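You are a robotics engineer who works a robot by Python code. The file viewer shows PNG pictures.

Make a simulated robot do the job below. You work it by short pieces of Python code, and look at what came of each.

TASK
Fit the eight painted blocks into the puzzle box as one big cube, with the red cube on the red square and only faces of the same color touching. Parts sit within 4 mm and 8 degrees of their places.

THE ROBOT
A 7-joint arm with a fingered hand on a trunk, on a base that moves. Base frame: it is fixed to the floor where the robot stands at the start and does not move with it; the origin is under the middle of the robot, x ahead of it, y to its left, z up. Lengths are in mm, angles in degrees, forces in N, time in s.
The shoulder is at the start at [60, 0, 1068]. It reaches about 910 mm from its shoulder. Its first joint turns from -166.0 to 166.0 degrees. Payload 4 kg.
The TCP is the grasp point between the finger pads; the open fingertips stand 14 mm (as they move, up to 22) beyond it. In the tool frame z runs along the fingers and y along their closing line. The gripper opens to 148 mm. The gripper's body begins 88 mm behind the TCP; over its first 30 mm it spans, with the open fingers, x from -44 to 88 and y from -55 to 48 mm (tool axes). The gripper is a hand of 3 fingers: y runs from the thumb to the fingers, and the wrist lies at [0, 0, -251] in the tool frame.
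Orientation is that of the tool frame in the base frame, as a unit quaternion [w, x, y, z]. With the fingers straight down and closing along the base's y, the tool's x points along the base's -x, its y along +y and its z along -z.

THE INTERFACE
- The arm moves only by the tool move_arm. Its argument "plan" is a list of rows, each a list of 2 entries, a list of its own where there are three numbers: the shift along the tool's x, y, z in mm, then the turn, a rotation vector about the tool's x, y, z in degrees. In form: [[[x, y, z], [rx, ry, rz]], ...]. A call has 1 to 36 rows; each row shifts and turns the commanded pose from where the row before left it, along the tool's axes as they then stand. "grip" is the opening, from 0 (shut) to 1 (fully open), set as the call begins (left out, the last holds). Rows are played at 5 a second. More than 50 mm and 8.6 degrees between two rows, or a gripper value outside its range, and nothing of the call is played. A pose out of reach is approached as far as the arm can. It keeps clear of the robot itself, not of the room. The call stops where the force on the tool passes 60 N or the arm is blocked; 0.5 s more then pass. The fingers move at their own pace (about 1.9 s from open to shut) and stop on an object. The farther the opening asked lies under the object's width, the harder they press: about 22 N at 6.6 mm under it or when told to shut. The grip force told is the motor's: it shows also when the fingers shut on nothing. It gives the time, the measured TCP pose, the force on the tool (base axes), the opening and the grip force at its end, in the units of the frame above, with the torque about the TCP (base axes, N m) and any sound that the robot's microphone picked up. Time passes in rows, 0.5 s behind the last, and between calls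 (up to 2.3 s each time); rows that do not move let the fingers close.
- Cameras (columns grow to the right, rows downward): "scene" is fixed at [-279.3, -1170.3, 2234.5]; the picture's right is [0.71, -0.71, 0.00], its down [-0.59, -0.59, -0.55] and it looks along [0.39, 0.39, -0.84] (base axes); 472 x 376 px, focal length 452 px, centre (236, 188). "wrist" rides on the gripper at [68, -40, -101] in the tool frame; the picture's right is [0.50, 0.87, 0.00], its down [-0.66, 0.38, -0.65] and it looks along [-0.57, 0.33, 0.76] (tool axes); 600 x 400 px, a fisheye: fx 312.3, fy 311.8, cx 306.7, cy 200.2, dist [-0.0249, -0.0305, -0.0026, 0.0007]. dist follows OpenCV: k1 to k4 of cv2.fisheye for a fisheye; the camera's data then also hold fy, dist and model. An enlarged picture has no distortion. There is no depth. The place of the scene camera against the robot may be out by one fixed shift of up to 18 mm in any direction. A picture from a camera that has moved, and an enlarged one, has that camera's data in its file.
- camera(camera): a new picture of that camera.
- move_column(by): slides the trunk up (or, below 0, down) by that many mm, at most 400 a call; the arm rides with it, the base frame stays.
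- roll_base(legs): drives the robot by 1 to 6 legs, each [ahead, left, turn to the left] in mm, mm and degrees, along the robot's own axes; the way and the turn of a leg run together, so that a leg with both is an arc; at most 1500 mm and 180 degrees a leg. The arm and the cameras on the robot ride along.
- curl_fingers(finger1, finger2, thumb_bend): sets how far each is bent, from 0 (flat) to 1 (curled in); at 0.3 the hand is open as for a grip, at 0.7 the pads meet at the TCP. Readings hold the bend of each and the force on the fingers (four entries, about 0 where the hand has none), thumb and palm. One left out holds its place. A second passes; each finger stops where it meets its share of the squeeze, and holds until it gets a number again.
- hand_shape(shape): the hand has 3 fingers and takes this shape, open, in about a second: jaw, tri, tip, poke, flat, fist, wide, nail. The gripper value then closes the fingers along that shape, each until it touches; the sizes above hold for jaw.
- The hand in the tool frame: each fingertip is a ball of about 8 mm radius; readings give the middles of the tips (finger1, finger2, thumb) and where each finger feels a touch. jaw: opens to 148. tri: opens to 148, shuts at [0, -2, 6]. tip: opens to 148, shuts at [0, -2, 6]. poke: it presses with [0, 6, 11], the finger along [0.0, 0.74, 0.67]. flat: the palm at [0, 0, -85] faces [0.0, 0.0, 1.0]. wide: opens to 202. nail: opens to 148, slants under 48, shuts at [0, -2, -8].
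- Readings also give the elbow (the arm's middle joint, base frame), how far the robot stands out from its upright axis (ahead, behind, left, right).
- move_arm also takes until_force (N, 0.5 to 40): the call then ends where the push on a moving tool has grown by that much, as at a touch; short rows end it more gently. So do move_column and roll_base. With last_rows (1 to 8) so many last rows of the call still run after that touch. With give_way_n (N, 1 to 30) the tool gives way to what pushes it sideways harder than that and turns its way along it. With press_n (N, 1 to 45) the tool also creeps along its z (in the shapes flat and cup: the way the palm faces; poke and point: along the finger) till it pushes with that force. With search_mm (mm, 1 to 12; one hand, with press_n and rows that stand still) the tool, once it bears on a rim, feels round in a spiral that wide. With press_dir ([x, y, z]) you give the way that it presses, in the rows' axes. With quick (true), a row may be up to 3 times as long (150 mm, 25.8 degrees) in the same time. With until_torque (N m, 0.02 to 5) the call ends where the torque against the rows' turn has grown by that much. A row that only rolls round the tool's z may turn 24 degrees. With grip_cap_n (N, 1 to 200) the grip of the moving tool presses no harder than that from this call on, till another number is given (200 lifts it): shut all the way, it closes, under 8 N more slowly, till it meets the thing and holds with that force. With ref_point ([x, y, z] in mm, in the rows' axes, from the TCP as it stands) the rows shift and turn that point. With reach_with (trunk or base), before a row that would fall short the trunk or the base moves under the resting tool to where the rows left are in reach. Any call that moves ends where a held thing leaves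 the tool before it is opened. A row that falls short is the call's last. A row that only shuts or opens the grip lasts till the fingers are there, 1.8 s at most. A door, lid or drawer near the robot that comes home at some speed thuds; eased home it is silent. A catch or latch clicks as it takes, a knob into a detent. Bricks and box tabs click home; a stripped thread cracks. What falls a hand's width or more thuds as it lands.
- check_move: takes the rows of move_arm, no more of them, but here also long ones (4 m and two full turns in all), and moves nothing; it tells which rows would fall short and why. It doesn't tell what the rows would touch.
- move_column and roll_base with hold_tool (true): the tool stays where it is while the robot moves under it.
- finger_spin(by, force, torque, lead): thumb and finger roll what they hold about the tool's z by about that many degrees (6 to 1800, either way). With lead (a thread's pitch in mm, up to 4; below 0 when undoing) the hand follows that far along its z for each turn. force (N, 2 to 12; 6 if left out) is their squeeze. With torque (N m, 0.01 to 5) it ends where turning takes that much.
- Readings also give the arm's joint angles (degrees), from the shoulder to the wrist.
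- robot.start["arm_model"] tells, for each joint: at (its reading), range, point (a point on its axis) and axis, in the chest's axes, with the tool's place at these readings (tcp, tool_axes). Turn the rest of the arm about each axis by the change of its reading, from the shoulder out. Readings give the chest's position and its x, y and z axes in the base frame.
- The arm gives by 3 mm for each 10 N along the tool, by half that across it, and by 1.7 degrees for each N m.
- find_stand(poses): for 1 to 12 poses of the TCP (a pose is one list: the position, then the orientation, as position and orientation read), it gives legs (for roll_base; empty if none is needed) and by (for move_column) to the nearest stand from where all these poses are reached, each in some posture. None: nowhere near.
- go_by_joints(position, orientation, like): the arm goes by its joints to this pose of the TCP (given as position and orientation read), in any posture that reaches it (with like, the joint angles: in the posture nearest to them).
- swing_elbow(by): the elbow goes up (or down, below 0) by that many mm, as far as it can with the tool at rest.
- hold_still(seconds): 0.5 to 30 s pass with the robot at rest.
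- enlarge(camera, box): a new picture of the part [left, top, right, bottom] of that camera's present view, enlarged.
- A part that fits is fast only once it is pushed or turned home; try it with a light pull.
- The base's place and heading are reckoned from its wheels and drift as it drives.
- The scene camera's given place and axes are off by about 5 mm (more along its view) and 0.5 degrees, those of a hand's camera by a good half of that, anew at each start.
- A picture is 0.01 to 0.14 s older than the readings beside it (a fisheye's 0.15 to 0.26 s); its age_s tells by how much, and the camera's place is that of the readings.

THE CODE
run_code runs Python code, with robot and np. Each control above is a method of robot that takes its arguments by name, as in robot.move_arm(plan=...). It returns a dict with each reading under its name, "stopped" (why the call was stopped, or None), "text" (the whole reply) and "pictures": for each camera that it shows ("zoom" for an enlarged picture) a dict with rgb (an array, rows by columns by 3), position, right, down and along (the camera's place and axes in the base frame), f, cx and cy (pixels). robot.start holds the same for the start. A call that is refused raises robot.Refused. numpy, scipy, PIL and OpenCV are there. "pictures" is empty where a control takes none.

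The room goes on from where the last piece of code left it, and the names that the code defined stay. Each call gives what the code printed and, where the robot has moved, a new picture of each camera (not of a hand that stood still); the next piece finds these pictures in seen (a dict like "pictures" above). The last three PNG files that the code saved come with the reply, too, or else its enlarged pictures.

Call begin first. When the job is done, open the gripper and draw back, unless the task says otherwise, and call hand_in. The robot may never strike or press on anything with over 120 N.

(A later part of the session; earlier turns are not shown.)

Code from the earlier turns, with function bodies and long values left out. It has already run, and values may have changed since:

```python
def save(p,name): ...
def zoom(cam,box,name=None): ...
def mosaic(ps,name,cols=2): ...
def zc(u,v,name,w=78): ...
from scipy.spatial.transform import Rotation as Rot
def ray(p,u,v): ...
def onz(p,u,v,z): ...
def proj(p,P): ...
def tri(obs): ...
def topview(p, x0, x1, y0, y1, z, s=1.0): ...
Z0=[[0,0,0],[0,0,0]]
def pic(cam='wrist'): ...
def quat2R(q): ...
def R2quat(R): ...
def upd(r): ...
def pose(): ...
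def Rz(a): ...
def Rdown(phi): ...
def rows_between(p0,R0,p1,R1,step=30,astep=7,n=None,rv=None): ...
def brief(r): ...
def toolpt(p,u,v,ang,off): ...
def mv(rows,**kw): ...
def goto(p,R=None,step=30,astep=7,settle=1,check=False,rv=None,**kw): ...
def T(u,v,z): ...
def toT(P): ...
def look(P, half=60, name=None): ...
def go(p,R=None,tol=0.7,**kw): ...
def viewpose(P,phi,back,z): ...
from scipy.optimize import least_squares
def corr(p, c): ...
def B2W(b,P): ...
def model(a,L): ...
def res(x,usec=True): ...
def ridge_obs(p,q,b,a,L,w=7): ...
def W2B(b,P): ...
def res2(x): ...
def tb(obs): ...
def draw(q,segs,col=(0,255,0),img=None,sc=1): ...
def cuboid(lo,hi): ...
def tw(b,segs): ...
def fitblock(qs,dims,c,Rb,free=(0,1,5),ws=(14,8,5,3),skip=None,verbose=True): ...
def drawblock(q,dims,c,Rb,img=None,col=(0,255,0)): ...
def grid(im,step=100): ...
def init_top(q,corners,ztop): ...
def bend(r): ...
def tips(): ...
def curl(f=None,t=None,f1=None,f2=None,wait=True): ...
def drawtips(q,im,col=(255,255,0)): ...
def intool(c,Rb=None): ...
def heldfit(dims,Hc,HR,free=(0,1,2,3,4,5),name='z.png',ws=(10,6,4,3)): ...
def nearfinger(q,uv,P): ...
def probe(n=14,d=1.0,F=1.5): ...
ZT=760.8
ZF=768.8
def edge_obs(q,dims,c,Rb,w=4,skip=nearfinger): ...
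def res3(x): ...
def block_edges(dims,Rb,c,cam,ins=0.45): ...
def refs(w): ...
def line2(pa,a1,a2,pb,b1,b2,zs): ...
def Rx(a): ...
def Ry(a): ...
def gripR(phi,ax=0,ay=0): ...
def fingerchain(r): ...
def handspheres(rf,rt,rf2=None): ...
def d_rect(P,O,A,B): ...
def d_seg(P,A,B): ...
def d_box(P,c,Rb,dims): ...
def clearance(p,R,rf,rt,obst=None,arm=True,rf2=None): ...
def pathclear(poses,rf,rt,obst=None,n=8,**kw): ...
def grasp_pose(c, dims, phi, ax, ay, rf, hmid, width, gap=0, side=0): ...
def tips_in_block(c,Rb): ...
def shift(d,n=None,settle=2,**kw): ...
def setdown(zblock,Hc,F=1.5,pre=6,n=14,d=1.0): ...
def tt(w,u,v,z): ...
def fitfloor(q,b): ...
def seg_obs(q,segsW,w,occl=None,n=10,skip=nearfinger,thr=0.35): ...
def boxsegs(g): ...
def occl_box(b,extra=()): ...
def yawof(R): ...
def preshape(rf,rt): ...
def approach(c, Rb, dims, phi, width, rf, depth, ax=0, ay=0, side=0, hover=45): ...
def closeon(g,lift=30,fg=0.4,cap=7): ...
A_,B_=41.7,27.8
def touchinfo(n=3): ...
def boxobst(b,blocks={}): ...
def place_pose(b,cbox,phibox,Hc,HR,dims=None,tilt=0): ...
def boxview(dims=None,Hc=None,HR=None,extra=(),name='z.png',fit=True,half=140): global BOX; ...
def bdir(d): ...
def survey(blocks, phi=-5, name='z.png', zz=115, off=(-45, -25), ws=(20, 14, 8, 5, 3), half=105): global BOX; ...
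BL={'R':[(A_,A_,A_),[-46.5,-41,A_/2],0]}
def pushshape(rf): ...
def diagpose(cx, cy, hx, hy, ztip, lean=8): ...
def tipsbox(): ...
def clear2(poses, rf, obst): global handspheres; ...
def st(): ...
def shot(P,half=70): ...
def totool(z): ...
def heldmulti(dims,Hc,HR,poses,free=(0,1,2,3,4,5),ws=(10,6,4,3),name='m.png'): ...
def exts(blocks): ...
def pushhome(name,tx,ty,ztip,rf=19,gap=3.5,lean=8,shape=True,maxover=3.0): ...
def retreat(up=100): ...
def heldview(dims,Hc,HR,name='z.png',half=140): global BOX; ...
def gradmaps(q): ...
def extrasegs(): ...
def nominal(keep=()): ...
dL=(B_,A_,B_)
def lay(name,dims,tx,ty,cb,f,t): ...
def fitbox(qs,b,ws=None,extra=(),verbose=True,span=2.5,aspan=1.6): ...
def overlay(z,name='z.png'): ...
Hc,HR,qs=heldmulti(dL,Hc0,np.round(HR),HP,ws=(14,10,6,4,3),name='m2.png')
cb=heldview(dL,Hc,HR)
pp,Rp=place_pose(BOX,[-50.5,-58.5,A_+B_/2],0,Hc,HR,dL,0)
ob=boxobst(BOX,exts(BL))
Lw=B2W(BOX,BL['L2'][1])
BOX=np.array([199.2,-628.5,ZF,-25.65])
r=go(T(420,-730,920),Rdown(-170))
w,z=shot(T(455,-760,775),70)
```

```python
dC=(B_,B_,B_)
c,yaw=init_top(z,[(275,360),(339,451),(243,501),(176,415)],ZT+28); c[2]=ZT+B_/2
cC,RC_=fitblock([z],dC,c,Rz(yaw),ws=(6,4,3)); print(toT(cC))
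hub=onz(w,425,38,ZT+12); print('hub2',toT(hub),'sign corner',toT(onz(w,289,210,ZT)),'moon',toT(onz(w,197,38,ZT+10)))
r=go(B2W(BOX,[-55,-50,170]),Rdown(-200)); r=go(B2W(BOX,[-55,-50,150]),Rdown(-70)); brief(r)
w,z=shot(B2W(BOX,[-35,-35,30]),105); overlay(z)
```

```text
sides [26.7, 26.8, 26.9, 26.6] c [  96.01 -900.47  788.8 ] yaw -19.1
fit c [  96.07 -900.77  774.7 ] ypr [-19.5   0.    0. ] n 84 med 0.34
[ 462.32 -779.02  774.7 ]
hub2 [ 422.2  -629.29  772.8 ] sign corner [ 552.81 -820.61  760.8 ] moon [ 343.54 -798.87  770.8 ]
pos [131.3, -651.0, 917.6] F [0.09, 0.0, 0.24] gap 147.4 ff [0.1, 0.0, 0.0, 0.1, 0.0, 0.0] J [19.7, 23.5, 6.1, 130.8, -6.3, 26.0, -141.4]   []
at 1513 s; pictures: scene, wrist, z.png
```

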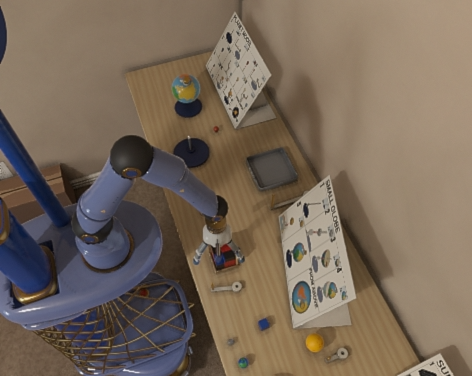

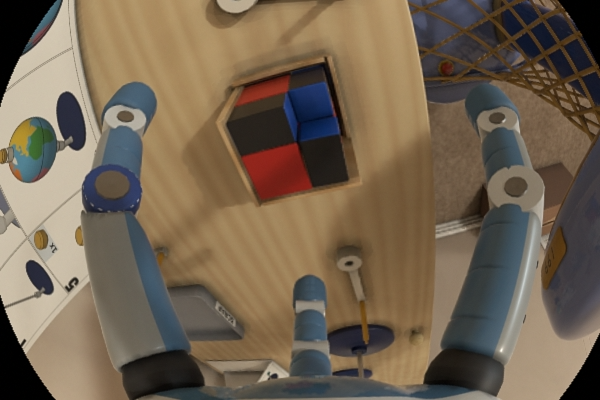

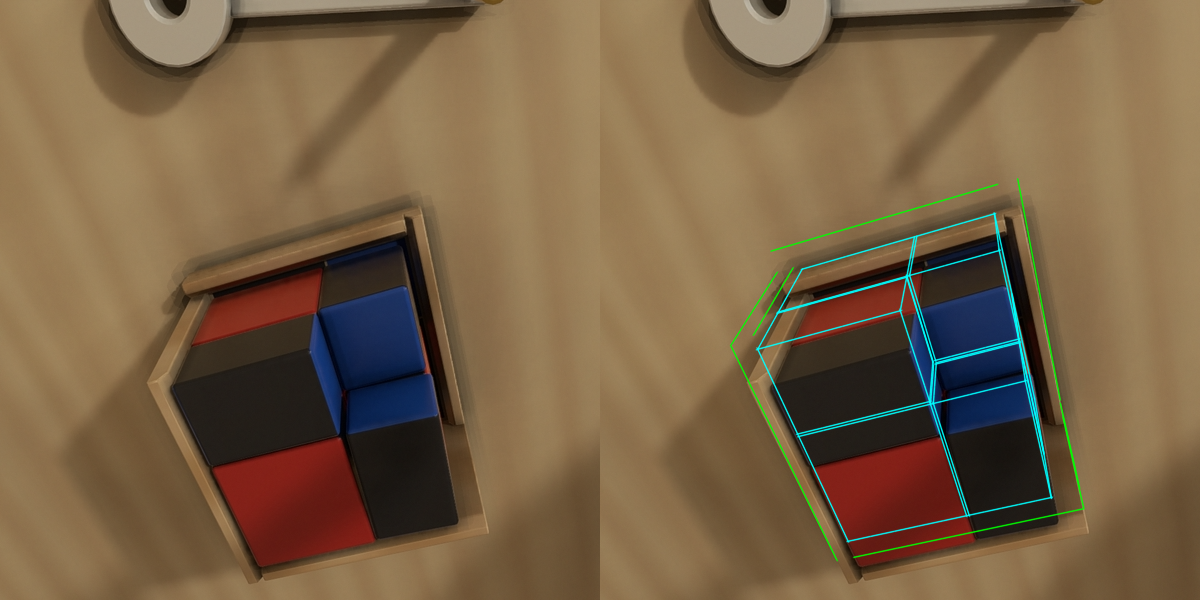

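```python
c,yaw=init_top(z,[(340,437),(213,467),(260,567),(374,540)],ZF+69.4)
b0=np.r_[(c-Rz(yaw)@np.array([-19.7,-19.7,0]))[:2],ZF,yaw]; print(b0)
BOX=fitbox([z],b0,extra=[(a-1.5,b+1.5) for a,b in exts(BL).values()]); im1=overlay(z,None)
r=go(B2W(BOX,[-35,-35,125]),Rdown(-100)); brief(r)
w,z2=shot(B2W(BOX,[-35,-35,50]),75); BOX=fitbox([z2],BOX,extra=[(a-1.5,b+1.5) for a,b in exts(BL).values()]); im2=overlay(z2,None)
mosaic([im1,z2,im2],'m.png',3)
```

```text
sides [40.5, 41.4, 40.7, 40.1] c [ 179.41 -628.13  838.2 ] yaw -24.4
[ 205.49 -618.34  768.8   -24.42]
coarse [26.96 -1.25 -2.5  -0.8 ]
box fit [ 204.56 -621.3   768.8   -24.94] 68 0.44
pos [158.7, -638.8, 893.9] F [-0.18, -0.02, -0.18] gap 147.4 ff [0.0, 0.0, 0.0, 0.1, 0.0, 0.0] J [9.8, 28.8, -0.6, 127.8, 0.8, 23.4, -114.6]   []
coarse [12.7  -1.88  2.5   0.  ]
box fit [ 202.57 -618.9   768.8   -24.82] 43 0.35
at 1517 s; pictures: scene, wrist, m.png
```

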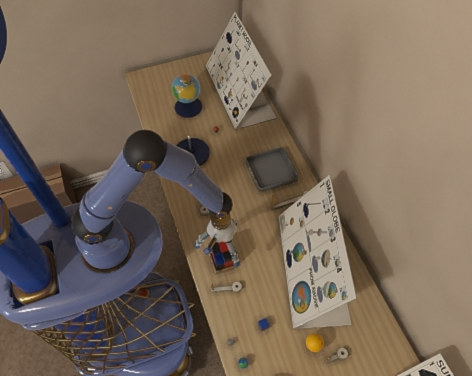

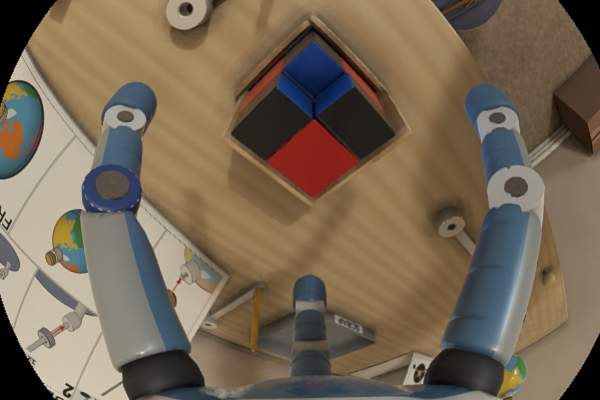

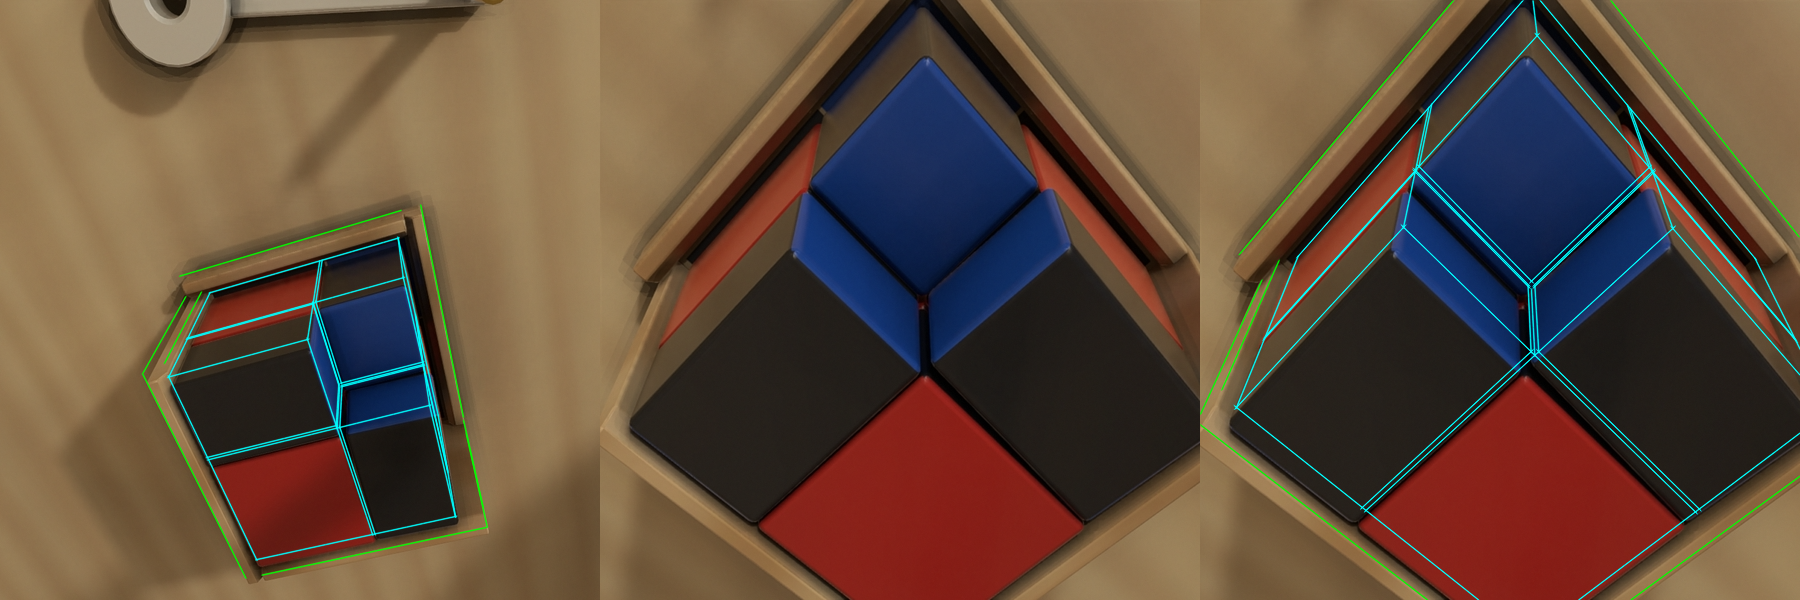

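```python
def stacksegs(withC=False):
    a,b,e=1.15,-40.55,-68.3; zt=69.45; zm=41.7; i=0.35
    S_=[((a-i,a-i,zt-i),(a-i,b+i,zt-i)),((a-i,a-i,zt-i),(b+i,a-i,zt-i)),((b,a,zt-i),(b,b,zt-i)),((a,b,zt-i),(b,b,zt-i)),  # red top
        ((a,e+i,zt-i),(b,e+i,zt-i)),((a,e+i,zm),(b,e+i,zm)),((b,e+i,10),(b,e+i,zm)),((e+i,b,10),(e+i,b,zm))]
    if withC: S_+=[((e+i,e+i,zt-i),(e+i,b,zt-i)),((e+i,e+i,zt-i),(b,e+i,zt-i)),((b,e,zt-i),(b,b,zt-i)),((e,b,zt-i),(b,b,zt-i))]
    else: S_+=[((e+i,e+i,zm-i),(e+i,b,zm-i)),((e+i,e+i,zm-i),(b,e+i,zm-i)),((b+i,e,zt-i),(b+i,b,zt-i)),((e,b+i,zt-i),(b,b+i,zt-i))]
    return [(np.array(A,float),np.array(B,float)) for A,B in S_]
def fitstack(qs,b,ws=(14,8,5,3),extra=(),withC=False,verbose=True):
    b=np.array(b,float); S0=stacksegs(withC); ex=list(exts(BL).values())+list(extra)
    for w_ in ws:
        ob=[seg_obs(q,tw(b,S0),w_,occl_box(b,ex),thr=0.9) for q in qs]
        def f(x):
            S_=tw([x[0],x[1],ZF,x[2]],S0); return np.array([(proj(q,S_[si][0]+(S_[si][1]-S_[si][0])*t)[0]-U)@nn for q,o in zip(qs,ob) for si,t,nn,U in o])
        so=least_squares(f,b[[0,1,3]],loss='cauchy',f_scale=max(1,w_/4)); b=np.array([so.x[0],so.x[1],ZF,so.x[2]])
    if verbose: print('stack fit',b,len(so.fun),round(float(np.median(np.abs(so.fun))),2))
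    return b
BOX=fitstack([z],b0); im1=overlay(z,None)
BOX=fitstack([z2],BOX); im2=overlay(z2,None)
mosaic([im1,im2],'m.png')
```

```text
stack fit [ 206.17 -618.73  768.8   -24.89] 120 1.02
stack fit [ 206.23 -619.85  768.8   -25.28] 108 0.9
at 1517 s; pictures: m.png
```

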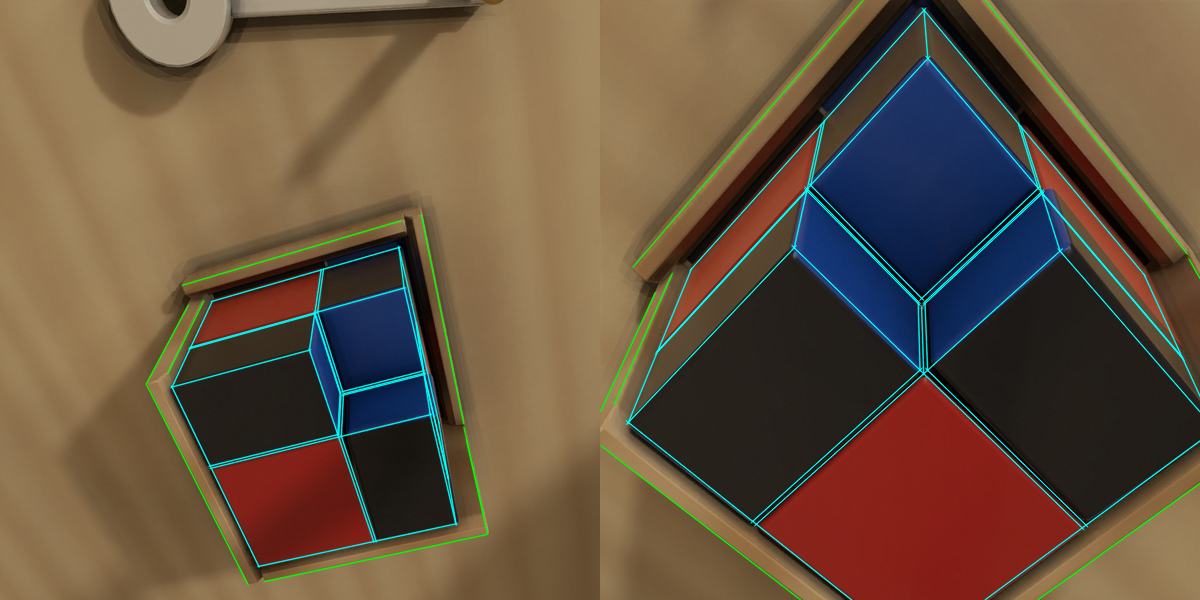

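```python
OBST={'sign2':lambda P:d_rect(P,T(553,-820,761),T(141,-45,269),T(125,420,0)),'table':lambda P:P[:,2]-ZT,
 'moon':lambda P:d_seg(P,T(344,-799,771),T(344,-799,771))-11,'hub2':lambda P:d_seg(P,T(422,-629,765),T(344,-610,765))-14,'pin2':lambda P:d_seg(P,T(342,-608,761),T(342,-608,825))-4,
 'bigglobe':lambda P:d_seg(P,T(403,-975,810),T(403,-975,810))-60}
r=go(T(420,-520,950),Rdown(-130)); r=go(T(430,-760,930),Rdown(-180))
phi=yawof(RC_)-180
pg,Rg=grasp_pose(cC,dC,phi,0,0,10.5,10,B_,gap=4.5)
cl=pathclear([pose(),(pg+[0,0,45],Rg),(pg,Rg)],11,48); print(phi,cl)
assert min(v[0] for v in cl.values())>8
preshape(11,48)
g=approach(cC,RC_,dC,phi,B_,10.5,3.8)
```

```text
-199.4965977323707 {'sign2': (63.0, 'f22'), 'table': (15.9, 'f10'), 'moon': (71.3, 'th0'), 'hub2': (120.8, 'cam'), 'pin2': (128.7, 'cam'), 'bigglobe': (115.7, 'palm')}
tips [[18.8, 10.3, 7.6], [-19.4, 11.6, 7.8], [-0.3, -49.8, 5.8]] bend [0.61, 0.61, 0.48] ff [0.1, 0.1, 0.0, 0.0, 0.0, 0.0] grip 0.0 None
tips [[11.8, 5.5, 6.1], [-11.5, 7.2, 5.5], [0.0, -48.9, 6.2]]
fit c [  96.56 -900.13  774.7 ] ypr [-19.3   0.    0. ] n 83 med 0.75
pos [114.7, -905.2, 791.6] F [0.48, -0.03, -0.38] gap 40.6 ff [0.0, 0.0, 0.0, 0.0, 0.1, 0.1] J [24.5, 62.7, -20.5, 83.7, 29.5, 39.0, -61.9]   []
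fit c [  96.39 -900.15  774.7 ] ypr [-18.56   0.     0.  ] n 76 med 0.83
tips in grip frame (x to thumb, y, z from centre)
 [[-26.59 -10.21  11.71]
 [-26.79   9.29  12.35]
 [ 28.61  -0.29  11.36]]
at 1539 s; pictures: scene, wrist, m.png
```

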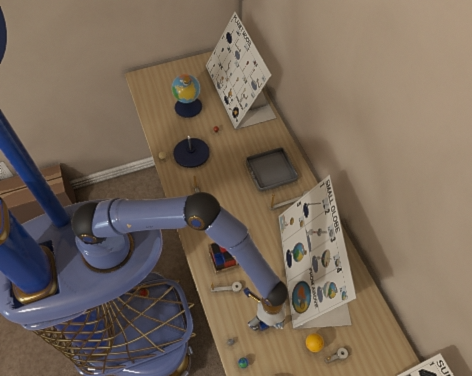

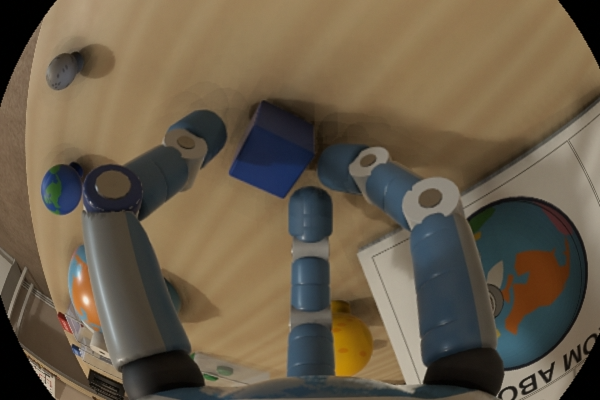

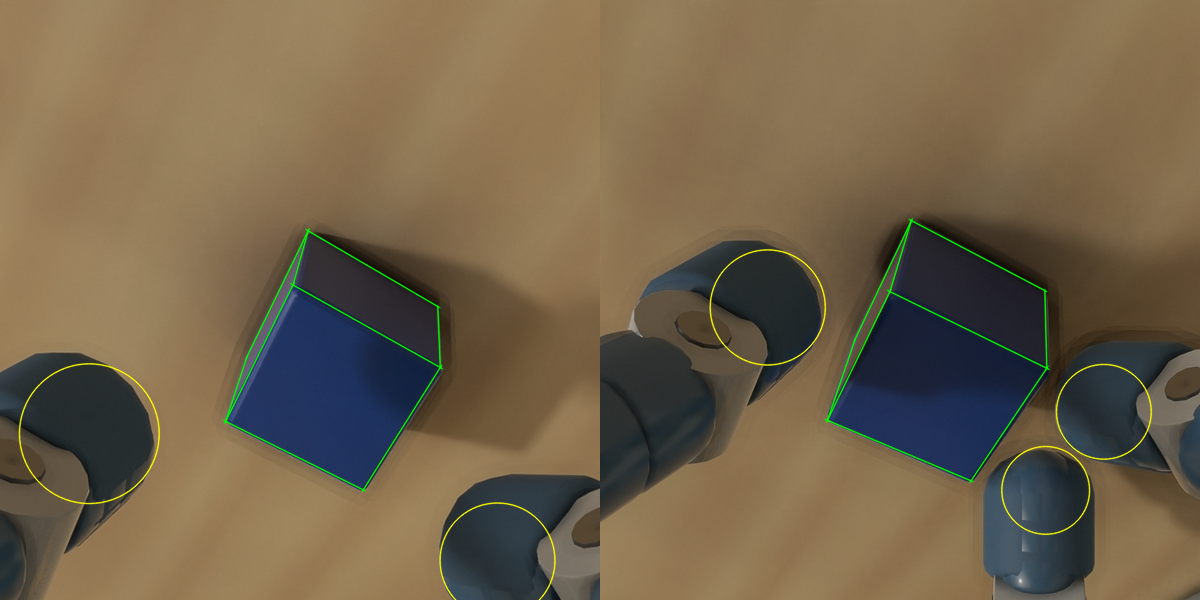

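```python
Hc,HR=closeon(g,cap=5,fg=0.5)
ts=touchinfo()
p,R=pose(); r=goto(p+T(-10,0,130),R,step=15)
Hc0=np.array([Hc[0],(ts[:2,1].mean()+ts[2,1])/2,Hc[2]])
HP2=[(T(450,-720,910),Rdown(-200)),(T(470,-420,920),Rdown(-240)),(T(480,-400,910),Rdown(-300))]
r=goto(*HP2[0]); 
Hc,HR,qs=heldmulti(dC,Hc0,np.round(HR),HP2,ws=(10,6,4,3),name='m2.png'); print(Hc0)
```

```text
adjust [ 4.29  0.37 -1.59]
tips [[9.5, 7.0, 5.7], [-10.6, 6.6, 7.4], [0.5, -34.5, 7.1]] bend [0.68, 0.67, 0.58] ff [2.4, 2.4, 0.0, 0.0, 4.9, 0.0] grip 4.7 [[9.7, 1.1, 6.8], [-9.7, 0.1, 7.3], [0.9, -28.4, 6.9]]
fit c [  98.25 -901.58  774.7 ] ypr [-19.21   0.     0.  ] n 60 med 0.47
held [  0.55 -13.88  14.77] touch [[10.4, 0.9, 5.8], [-10.3, 0.0, 6.2], [0.1, -28.0, 8.0]]
pos [111.4, -904.4, 819.5] F [0.26, 0.0, -0.18] gap 26.6 ff [2.4, 2.2, 0.0, 0.1, 4.6, 0.0] J [23.4, 59.1, -22.3, 86.1, 29.7, 40.8, -62.7]   [('touch', [[10.2, 0.8, 5.7], [-10.0, -0.2, 7.0], [0.6, -27.3, 6.2]])]
touch mean [[10.133333333333333, -0.06666666666666672, 6.066666666666666], [-10.166666666666666, 0.033333333333333326, 6.8999999999999995], [0.09999999999999999, -27.8, 7.433333333333333]]
held [  0.97 -14.08  14.03] rot vs square [-0.99 -0.55  0.42]
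[  0.55 -13.91  14.77]
at 1559 s; pictures: scene, wrist, m.png, m2.png
```

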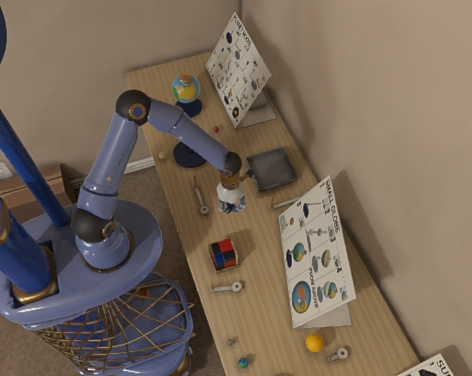

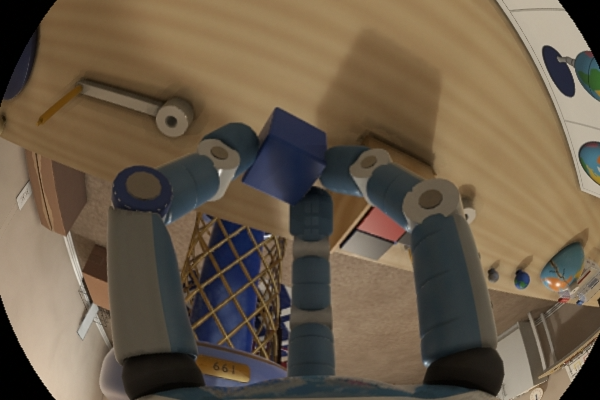

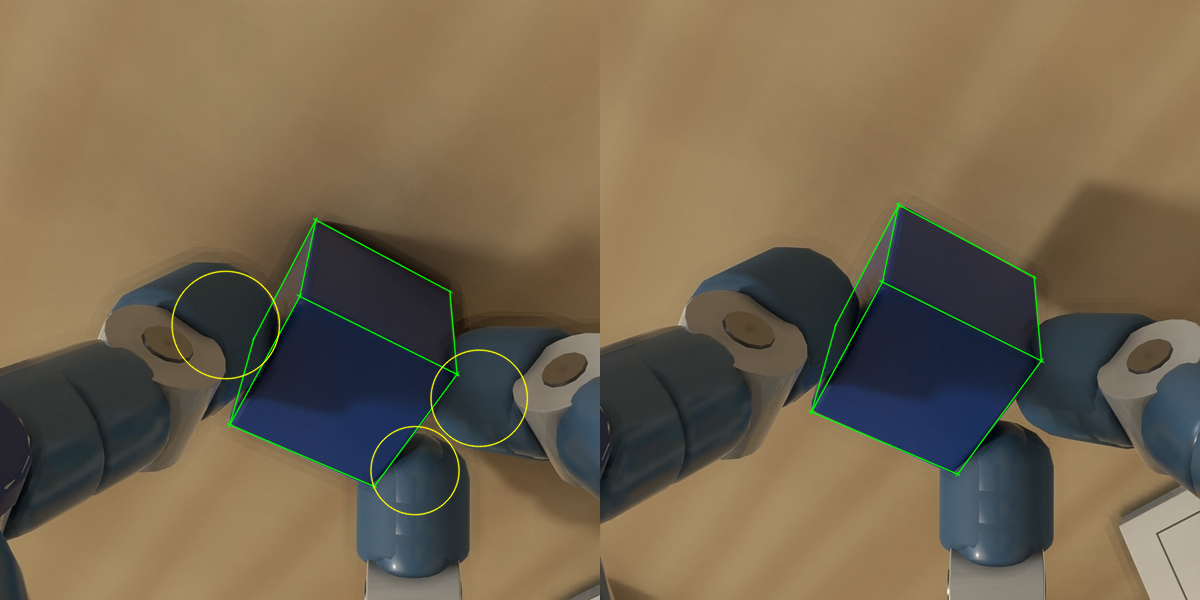

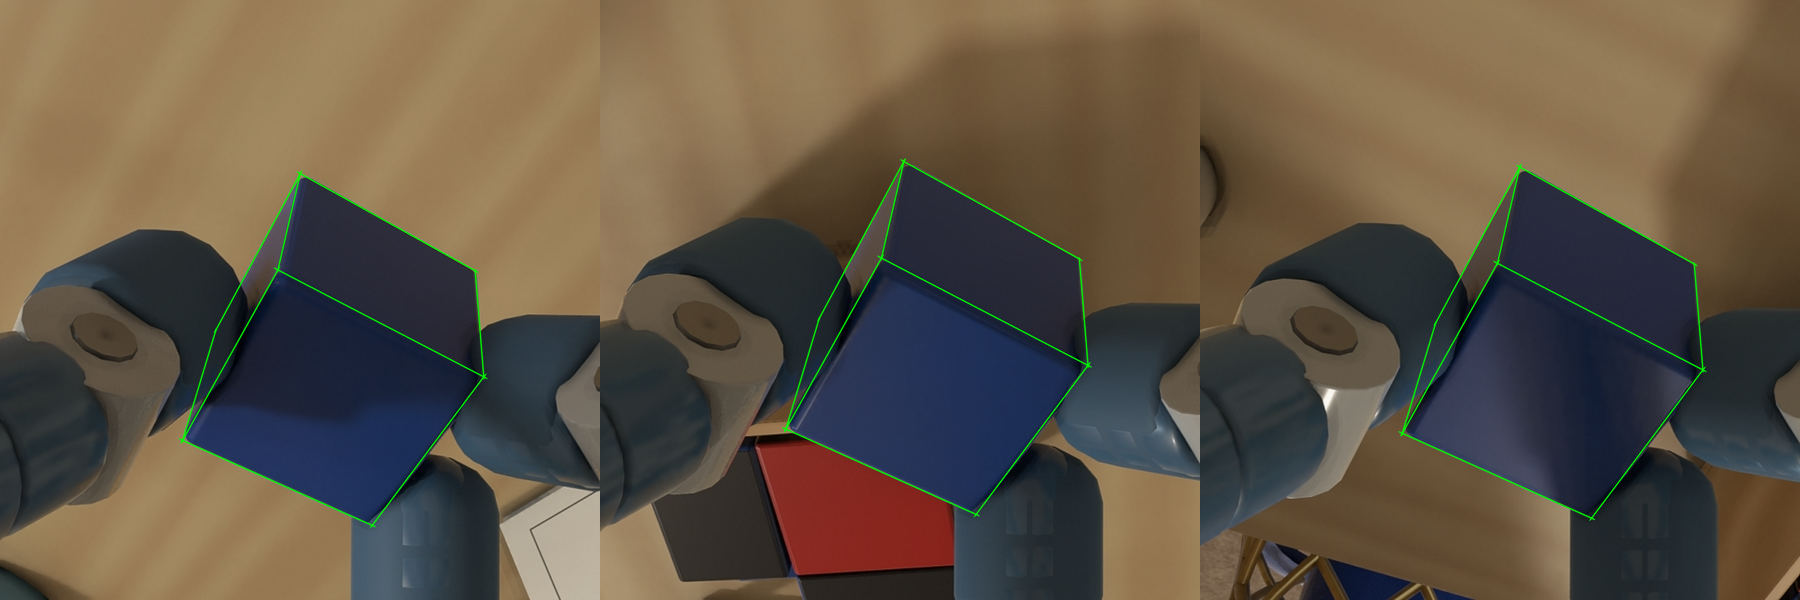

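```python
def heldview2(dims,Hc,HR,name='z.png',half=120,ws=(14,8,5,3)):
    global BOX
    w,z=shot(B2W(BOX,[-40,-40,60]),half); p,R=pose(); c=W2B(BOX,p+R@Hc); h=np.array(dims)/2
    BOX=fitstack([z],BOX,ws=ws,extra=[(c-h-1.5,c+h+1.5)]); im=overlay(z,None); im=drawblock(z,dims,p+R@Hc,R@HR,im,(255,255,0)); mosaic([z,im],name)
    M=Rz(BOX[3]).T@R@HR; cb=W2B(BOX,p+R@Hc); print('held in box',cb,'tilt',np.degrees(Rot.from_matrix(M@np.round(M).T).as_rotvec())); return cb
pp,Rp=place_pose(BOX,[-55.8,-55.8,A_+B_/2],90,Hc,HR,dC,0)
r=go(pp+[0,0,90],Rp,step=20); r=go(pp+[0,0,35],Rp,step=10); brief(r)
cb=heldview2(dC,Hc,HR)
```

```text
pos [125.6, -660.0, 871.9] F [0.06, 0.03, 0.0] gap 26.5 ff [2.2, 2.2, 0.0, 0.1, 4.6, 0.1] J [-18.0, 38.6, -40.0, 130.8, 57.1, 29.9, 23.2]   [('touch', [[10.0, 1.3, 5.7], [-10.7, -0.7, 6.6], [0.2, -28.5, 6.5]])]
stack fit [ 204.06 -619.81  768.8   -24.36] 71 0.9
held in box [-54.77 -55.58  90.18] tilt [ 0.08  0.05 -1.03]
at 1567 s; pictures: scene, wrist, z.png
```

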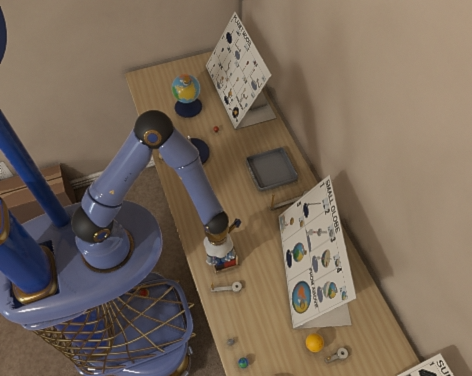

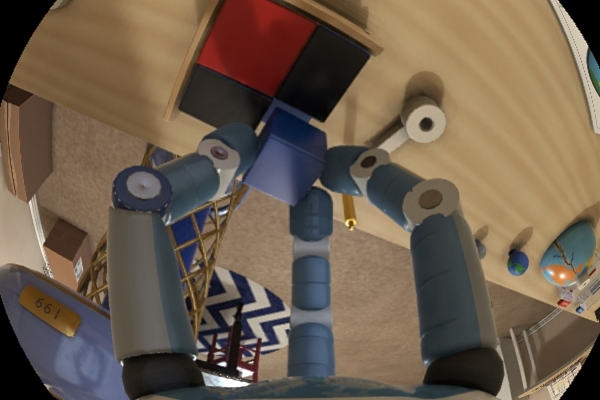

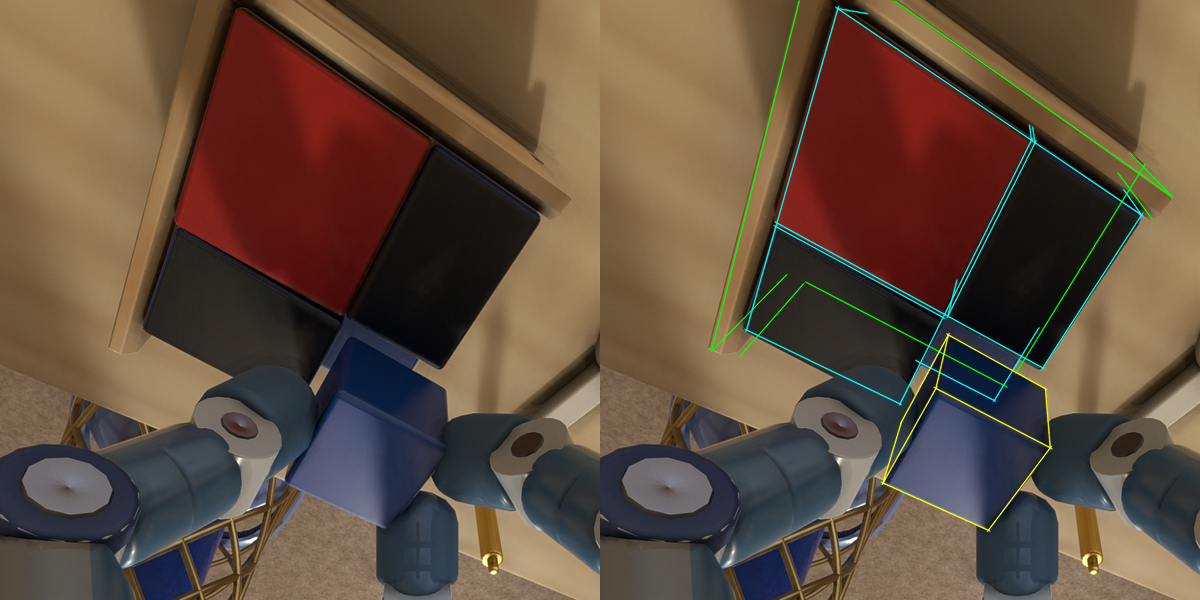

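```python
r=mv([[[0,0,0],[0,0,-0.7]]]+[Z0])
r=shift(bdir([-56-cb[0],-56-cb[1],0]),n=1)
r=shift([0,0,75-cb[2]],n=15,settle=2,until_force=1.5); brief(r)
cb=heldview2(dC,Hc,HR,ws=(8,5,3))
```

```text
pos [125.0, -658.7, 858.9] F [-0.47, -0.77, -0.13] gap 26.5 ff [2.2, 2.2, 0.1, 0.1, 4.5, 0.0] J [-16.5, 40.9, -38.1, 130.1, 59.8, 29.3, 20.0]   [('touch', [[9.8, 0.5, 5.8], [-10.1, 0.1, 6.4], [-0.1, -28.1, 7.3]])]
stack fit [ 205.17 -620.67  768.8   -24.87] 56 0.58
held in box [-54.83 -55.79  75.3 ] tilt [0.23 0.38 0.57]
at 1573 s; pictures: scene, wrist, z.png
```

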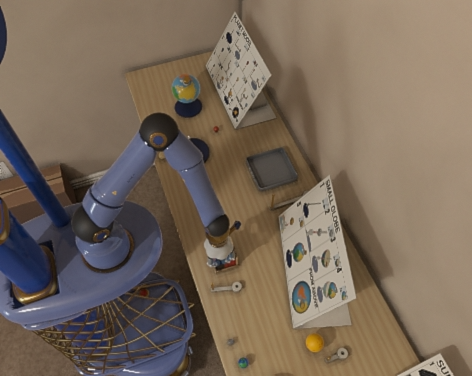

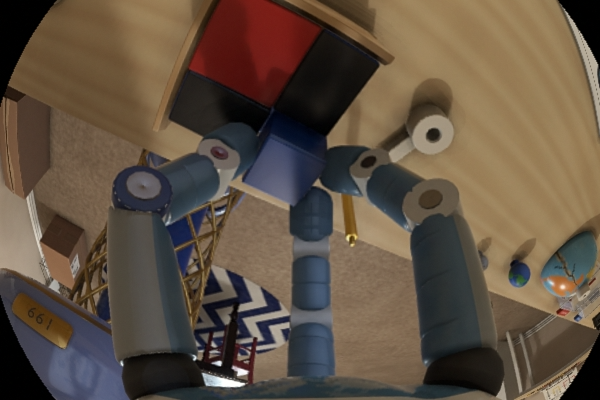

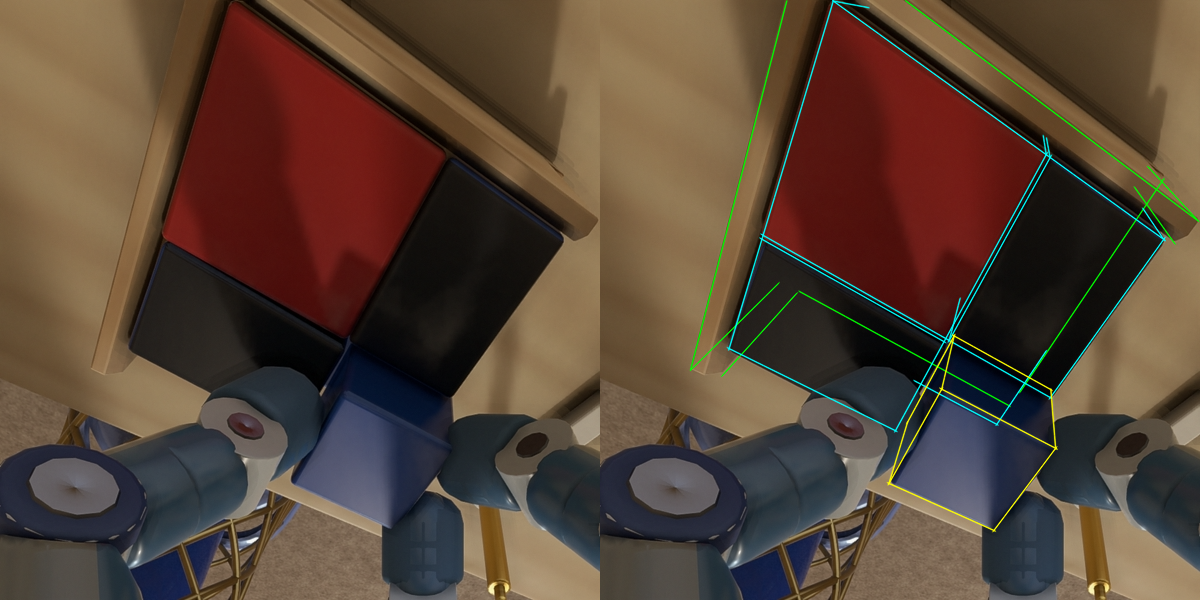

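```python
r=shift(bdir([-0.2,0.5,0]),n=1)
r=shift([0,0,-8],n=11,settle=0,until_force=1.5); r=upd(robot.hold_still(seconds=0.5)); brief(r)
p,R=pose(); cb=W2B(BOX,p+R@Hc); print(cb, tipsbox())
assert cb[2]<73
r=shift([0,0,0.6],n=1)
r=mv([Z0]*8,grip_cap_n=1.5); brief(r)
r=curl(f=14,t=40); print([ (k,r[k]) for k in r if 'sound' in k])
w,z=shot(B2W(BOX,[-40,-40,60]),120); save(z,'z.png')
```

```text
STOPPED: stopped in row 9: the force on the tool changed by as much as was asked; the commanded pose now lies on the row's line, as far along as the tool got
pos [124.2, -658.3, 853.0] F [-0.1, -0.24, 1.26] gap 26.6 ff [2.4, 2.0, 0.0, 0.0, 5.6, 0.1] J [-15.7, 41.4, -37.1, 130.2, 60.9, 28.6, 19.0]   [('touch', [[10.3, -0.5, 5.7], [-11.3, -0.1, 7.3], [-0.3, -28.9, 9.1]])]
[-56.86 -53.81  70.48] [[-48.   -74.91  78.39]
 [-68.62 -73.85  78.14]
 [-57.98 -34.35  78.02]]
pos [124.3, -658.2, 853.4] F [-0.11, 0.02, -0.24] gap 27.6 ff [0.7, 0.8, 0.1, 0.0, 1.8, 0.0] J [-15.8, 41.3, -37.2, 130.2, 60.7, 28.6, 19.2]   [('touch', [[10.2, -0.2, 6.8], [-9.5, -0.2, 6.6], [-0.3, -28.5, 7.4]])]
tips [[13.1, 8.4, 6.6], [-14.6, 7.4, 7.0], [-0.3, -39.8, 8.0]] bend [0.66, 0.65, 0.55] ff [0.0, 0.0, 0.1, 0.0, 0.0, 0.1] grip 0.1 None
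[]
at 1581 s; pictures: scene, wrist, z.png
```

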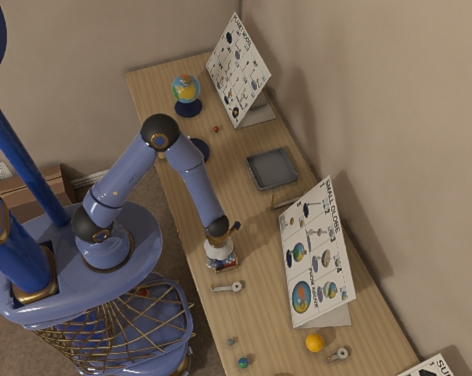

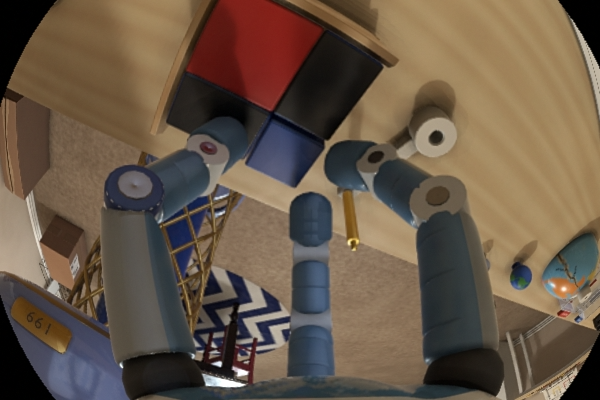

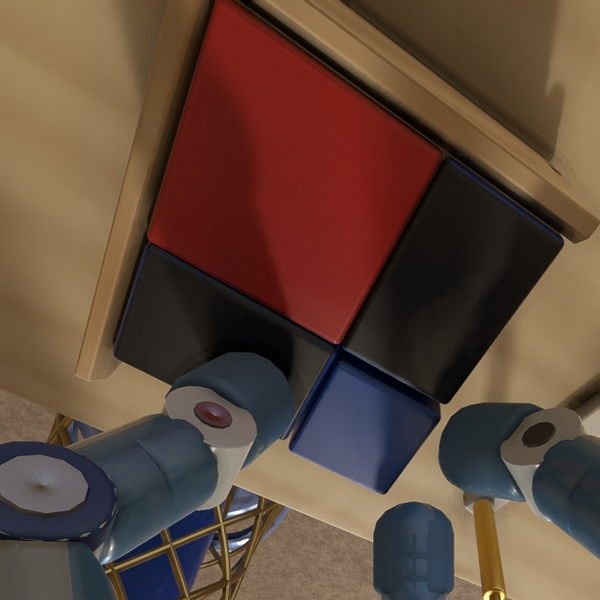

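```python
r=shift([0,0,20],n=6,until_force=3); r=shift([0,0,40],n=5); r=mv([Z0]*8,grip=1.0,grip_cap_n=7)
r=go(B2W(BOX,[-45,-45,150]),Rdown(-200)); r=go(B2W(BOX,[-40,-40,130]),Rdown(-100)); brief(r)
w,z=shot(B2W(BOX,[-35,-35,50]),90)
BL['C']=[dC,[-57.5,-55.5,A_+B_/2],0]
_ss=stacksegs
stacksegs=lambda withC=False:_ss(True)[:8]
BOX=fitstack([z],BOX,withC=True)
def fittop(z,name,ws=(20,12,6,4,3)):
    v=BL[name]; h=np.array(v[0])/2-0.45; c=np.array(v[1],float); a=v[2]
    S0=[(np.array([sx*h[0],-h[1],h[2]]),np.array([sx*h[0],h[1],h[2]])) for sx in(-1,1)]+[(np.array([-h[0],sy*h[1],h[2]]),np.array([h[0],sy*h[1],h[2]])) for sy in(-1,1)]
    mk=lambda x:[(B2W(BOX,Rz(x[2])@A+[x[0],x[1],c[2]]),B2W(BOX,Rz(x[2])@B+[x[0],x[1],c[2]])) for A,B in S0]
    x=np.array([c[0],c[1],a])
    for w_ in ws:
        o=seg_obs(z,mk(x),w_,None,thr=0.6)
        def f(x):
            S_=mk(x); return np.array([(proj(z,S_[si][0]+(S_[si][1]-S_[si][0])*t)[0]-U)@nn for si,t,nn,U in o])
        x=least_squares(f,x,loss='cauchy',f_scale=max(1,w_/4)).x
    v[1]=np.array([x[0],x[1],c[2]]); v[2]=x[2]; print(name,x)
fittop(z,'C'); overlay(z)
```

```text
pos [152.1, -639.4, 897.7] F [-0.11, 0.2, 0.18] gap 147.8 ff [0.0, 0.0, 0.0, 0.0, 0.1, 0.1] J [11.4, 27.8, 0.0, 128.5, 0.6, 23.9, -115.2]   []
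stack fit [ 205.8  -620.37  768.8   -25.17] 74 0.51
C [-56.99 -55.63   0.39]
at 1598 s; pictures: scene, wrist, z.png
```

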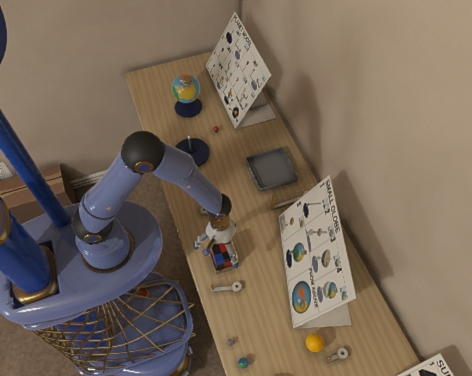

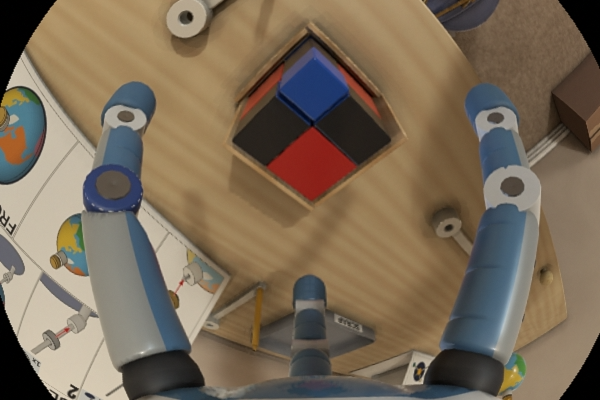

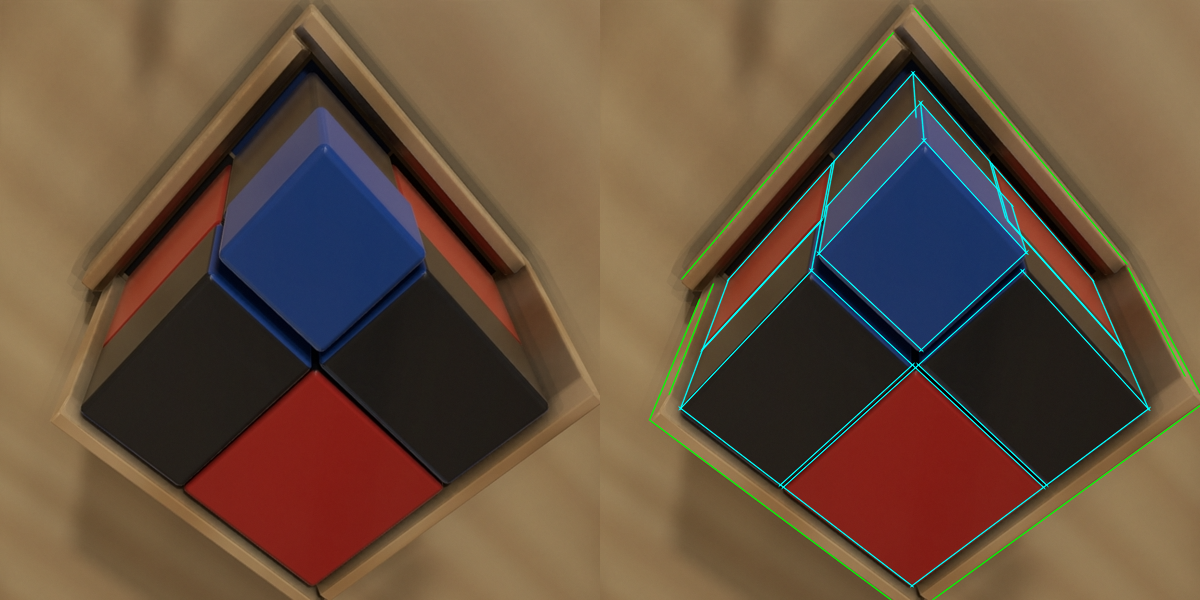

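```python
r=go(B2W(BOX,[-60,-60,150]),Rdown(-220)); r=go(B2W(BOX,[-65,-65,140]),Rdown(-335)); brief(r)
_boxobst=boxobst
def boxobst(b,blocks={}):
    o=_boxobst(b,blocks); o['hub2']=OBST['hub2']; o['pin2']=OBST['pin2']; return o
pushhome('C',-54.4,-54.4,54,rf=19,maxover=1.0,gap=4)
retreat(80)
w,z=shot(B2W(BOX,[-35,-35,50]),110); save(z,'z.png')
```

```text
pos [118.9, -651.6, 908.7] F [-0.21, -0.09, 0.31] gap 147.8 ff [0.0, 0.1, 0.1, 0.1, 0.0, 0.0] J [-33.5, 39.1, -57.3, 132.6, 57.2, 39.0, 64.6]   []
tips [[16.9, 9.3, 5.4], [-15.9, 9.8, 6.1], [0.2, 27.5, -38.1]] bend [0.64, 0.64, 1.0] ff [0.0, 0.0, 0.1, 0.1, 0.0, 0.1] grip 0.1 None
[[ 16.9   9.3   5.4]
 [-15.9   9.8   6.1]
 [ -0.4  28.2 -39. ]] [0.0, 0.0, 0.0, 0.0, 0.0, 0.0]
{'uwall': (45.2, 'f10'), 'vwall': (44.1, 'f20'), 'frim': (37.7, 'f20'), 'rrim': (37.7, 'f10'), 'table': (53.7, 'f10'), 'hub2': (59.8, 'f10'), 'pin2': (44.8, 'f11'), 'R': (32.4, 'f10'), 'P1': (11.3, 'f20'), 'P2': (11.3, 'f10'), 'Q1': (6.8, 'f10'), 'F': (29.9, 'thf'), 'L1': (7.1, 'f20'), 'L2': (7.2, 'f10')}
tips [[-58.3, -84.5, 52.8], [-81.7, -61.6, 52.0]] Fbox [-0.13  0.11  0.01] ff [0.0, 0.1, 0.0, 0.0, 0.0, 0.0] touch []
tips [[-53.7, -76.8, 55.9], [-77.3, -54.0, 55.3]] Fbox [ 0.14 -0.18  0.22] ff [0.1, 0.0, 0.0, 0.0, 0.1, 0.0] touch []
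tips [[-52.2, -74.3, 56.1], [-76.9, -50.2, 55.5]] Fbox [-0.25 -1.04 -0.04] ff [1.1, 0.1, 0.1, 0.1, 0.0, 0.1] touch [True, False, False]
steps 3.6 2.4
at 1642 s; pictures: scene, wrist, z.png
```

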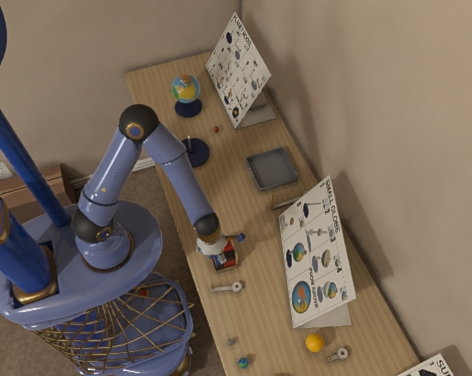

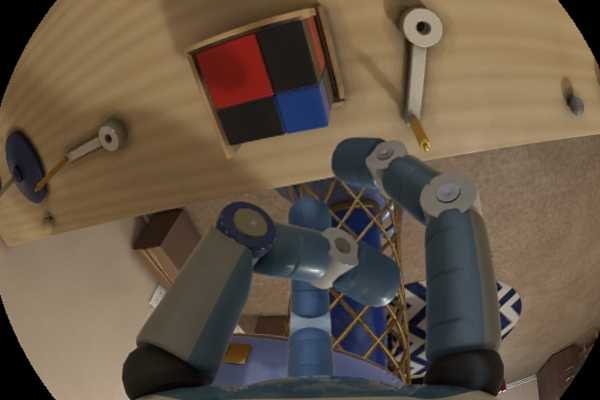

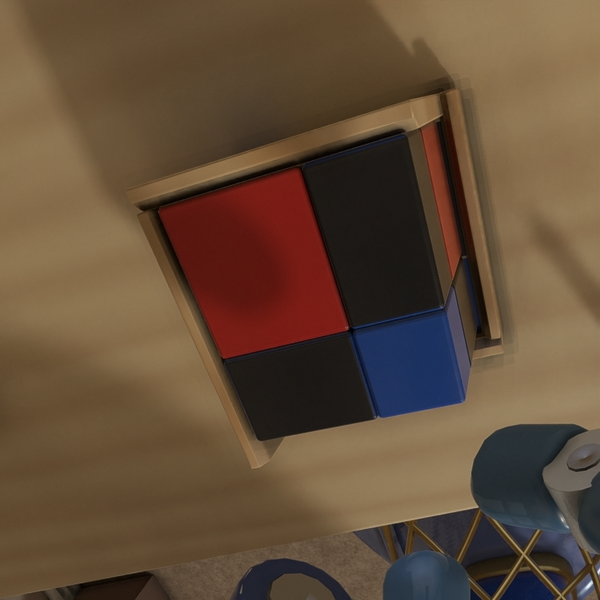

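```python
r=mv([Z0]*12,grip=1.0)
import inspect
print(r['text'] if isinstance(r,dict) else r)
print(BOX)
```

```text
clock: 1644.1
position: [118.0, -650.8, 911.8]
orientation: [-0.055, 0.817, -0.573, 0.039]
force: [0.0, -0.4, 0.2]
mean force: [-0.16, 0.04, 0.18]
torque: [0.04, 0.01, 0.0]
finger_gap: 147.6
grip_force: 0.0
shape: jaw
bend: [0.3, 0.3, 0.3]
finger forces: [0.0, 0.0, 0.0, 0.0, 0.0, 0.0]
fingertips: [[70.8, 41.5, 6.2], [-70.9, 40.7, 6.4], [-0.3, -82.2, 6.2]]
joint angles: [-25.1, 33.5, -52.5, 136.0, 64.3, 37.3, 57.5]
elbow: [66.6, -464.4, 1419.6]
joints allow a turn about the tool's z of: [120.0, -350.0]
trunk travel left (down, up): [-584.0, 6.0]
robot x, y, heading: [-192.5, -418.3, -23.4]
stands out: [471.0, 326.0, 310.0, 303.0]
chest position: [-192.9, -417.3, 1149.4]
chest axes: [[0.9179, -0.3968, -0.0001], [0.3968, 0.9179, -0.0001], [0.0001, 0.0, 1.0]]
[ 205.8  -620.37  768.8   -25.17]
at 1644 s; pictures: scene, wrist
```

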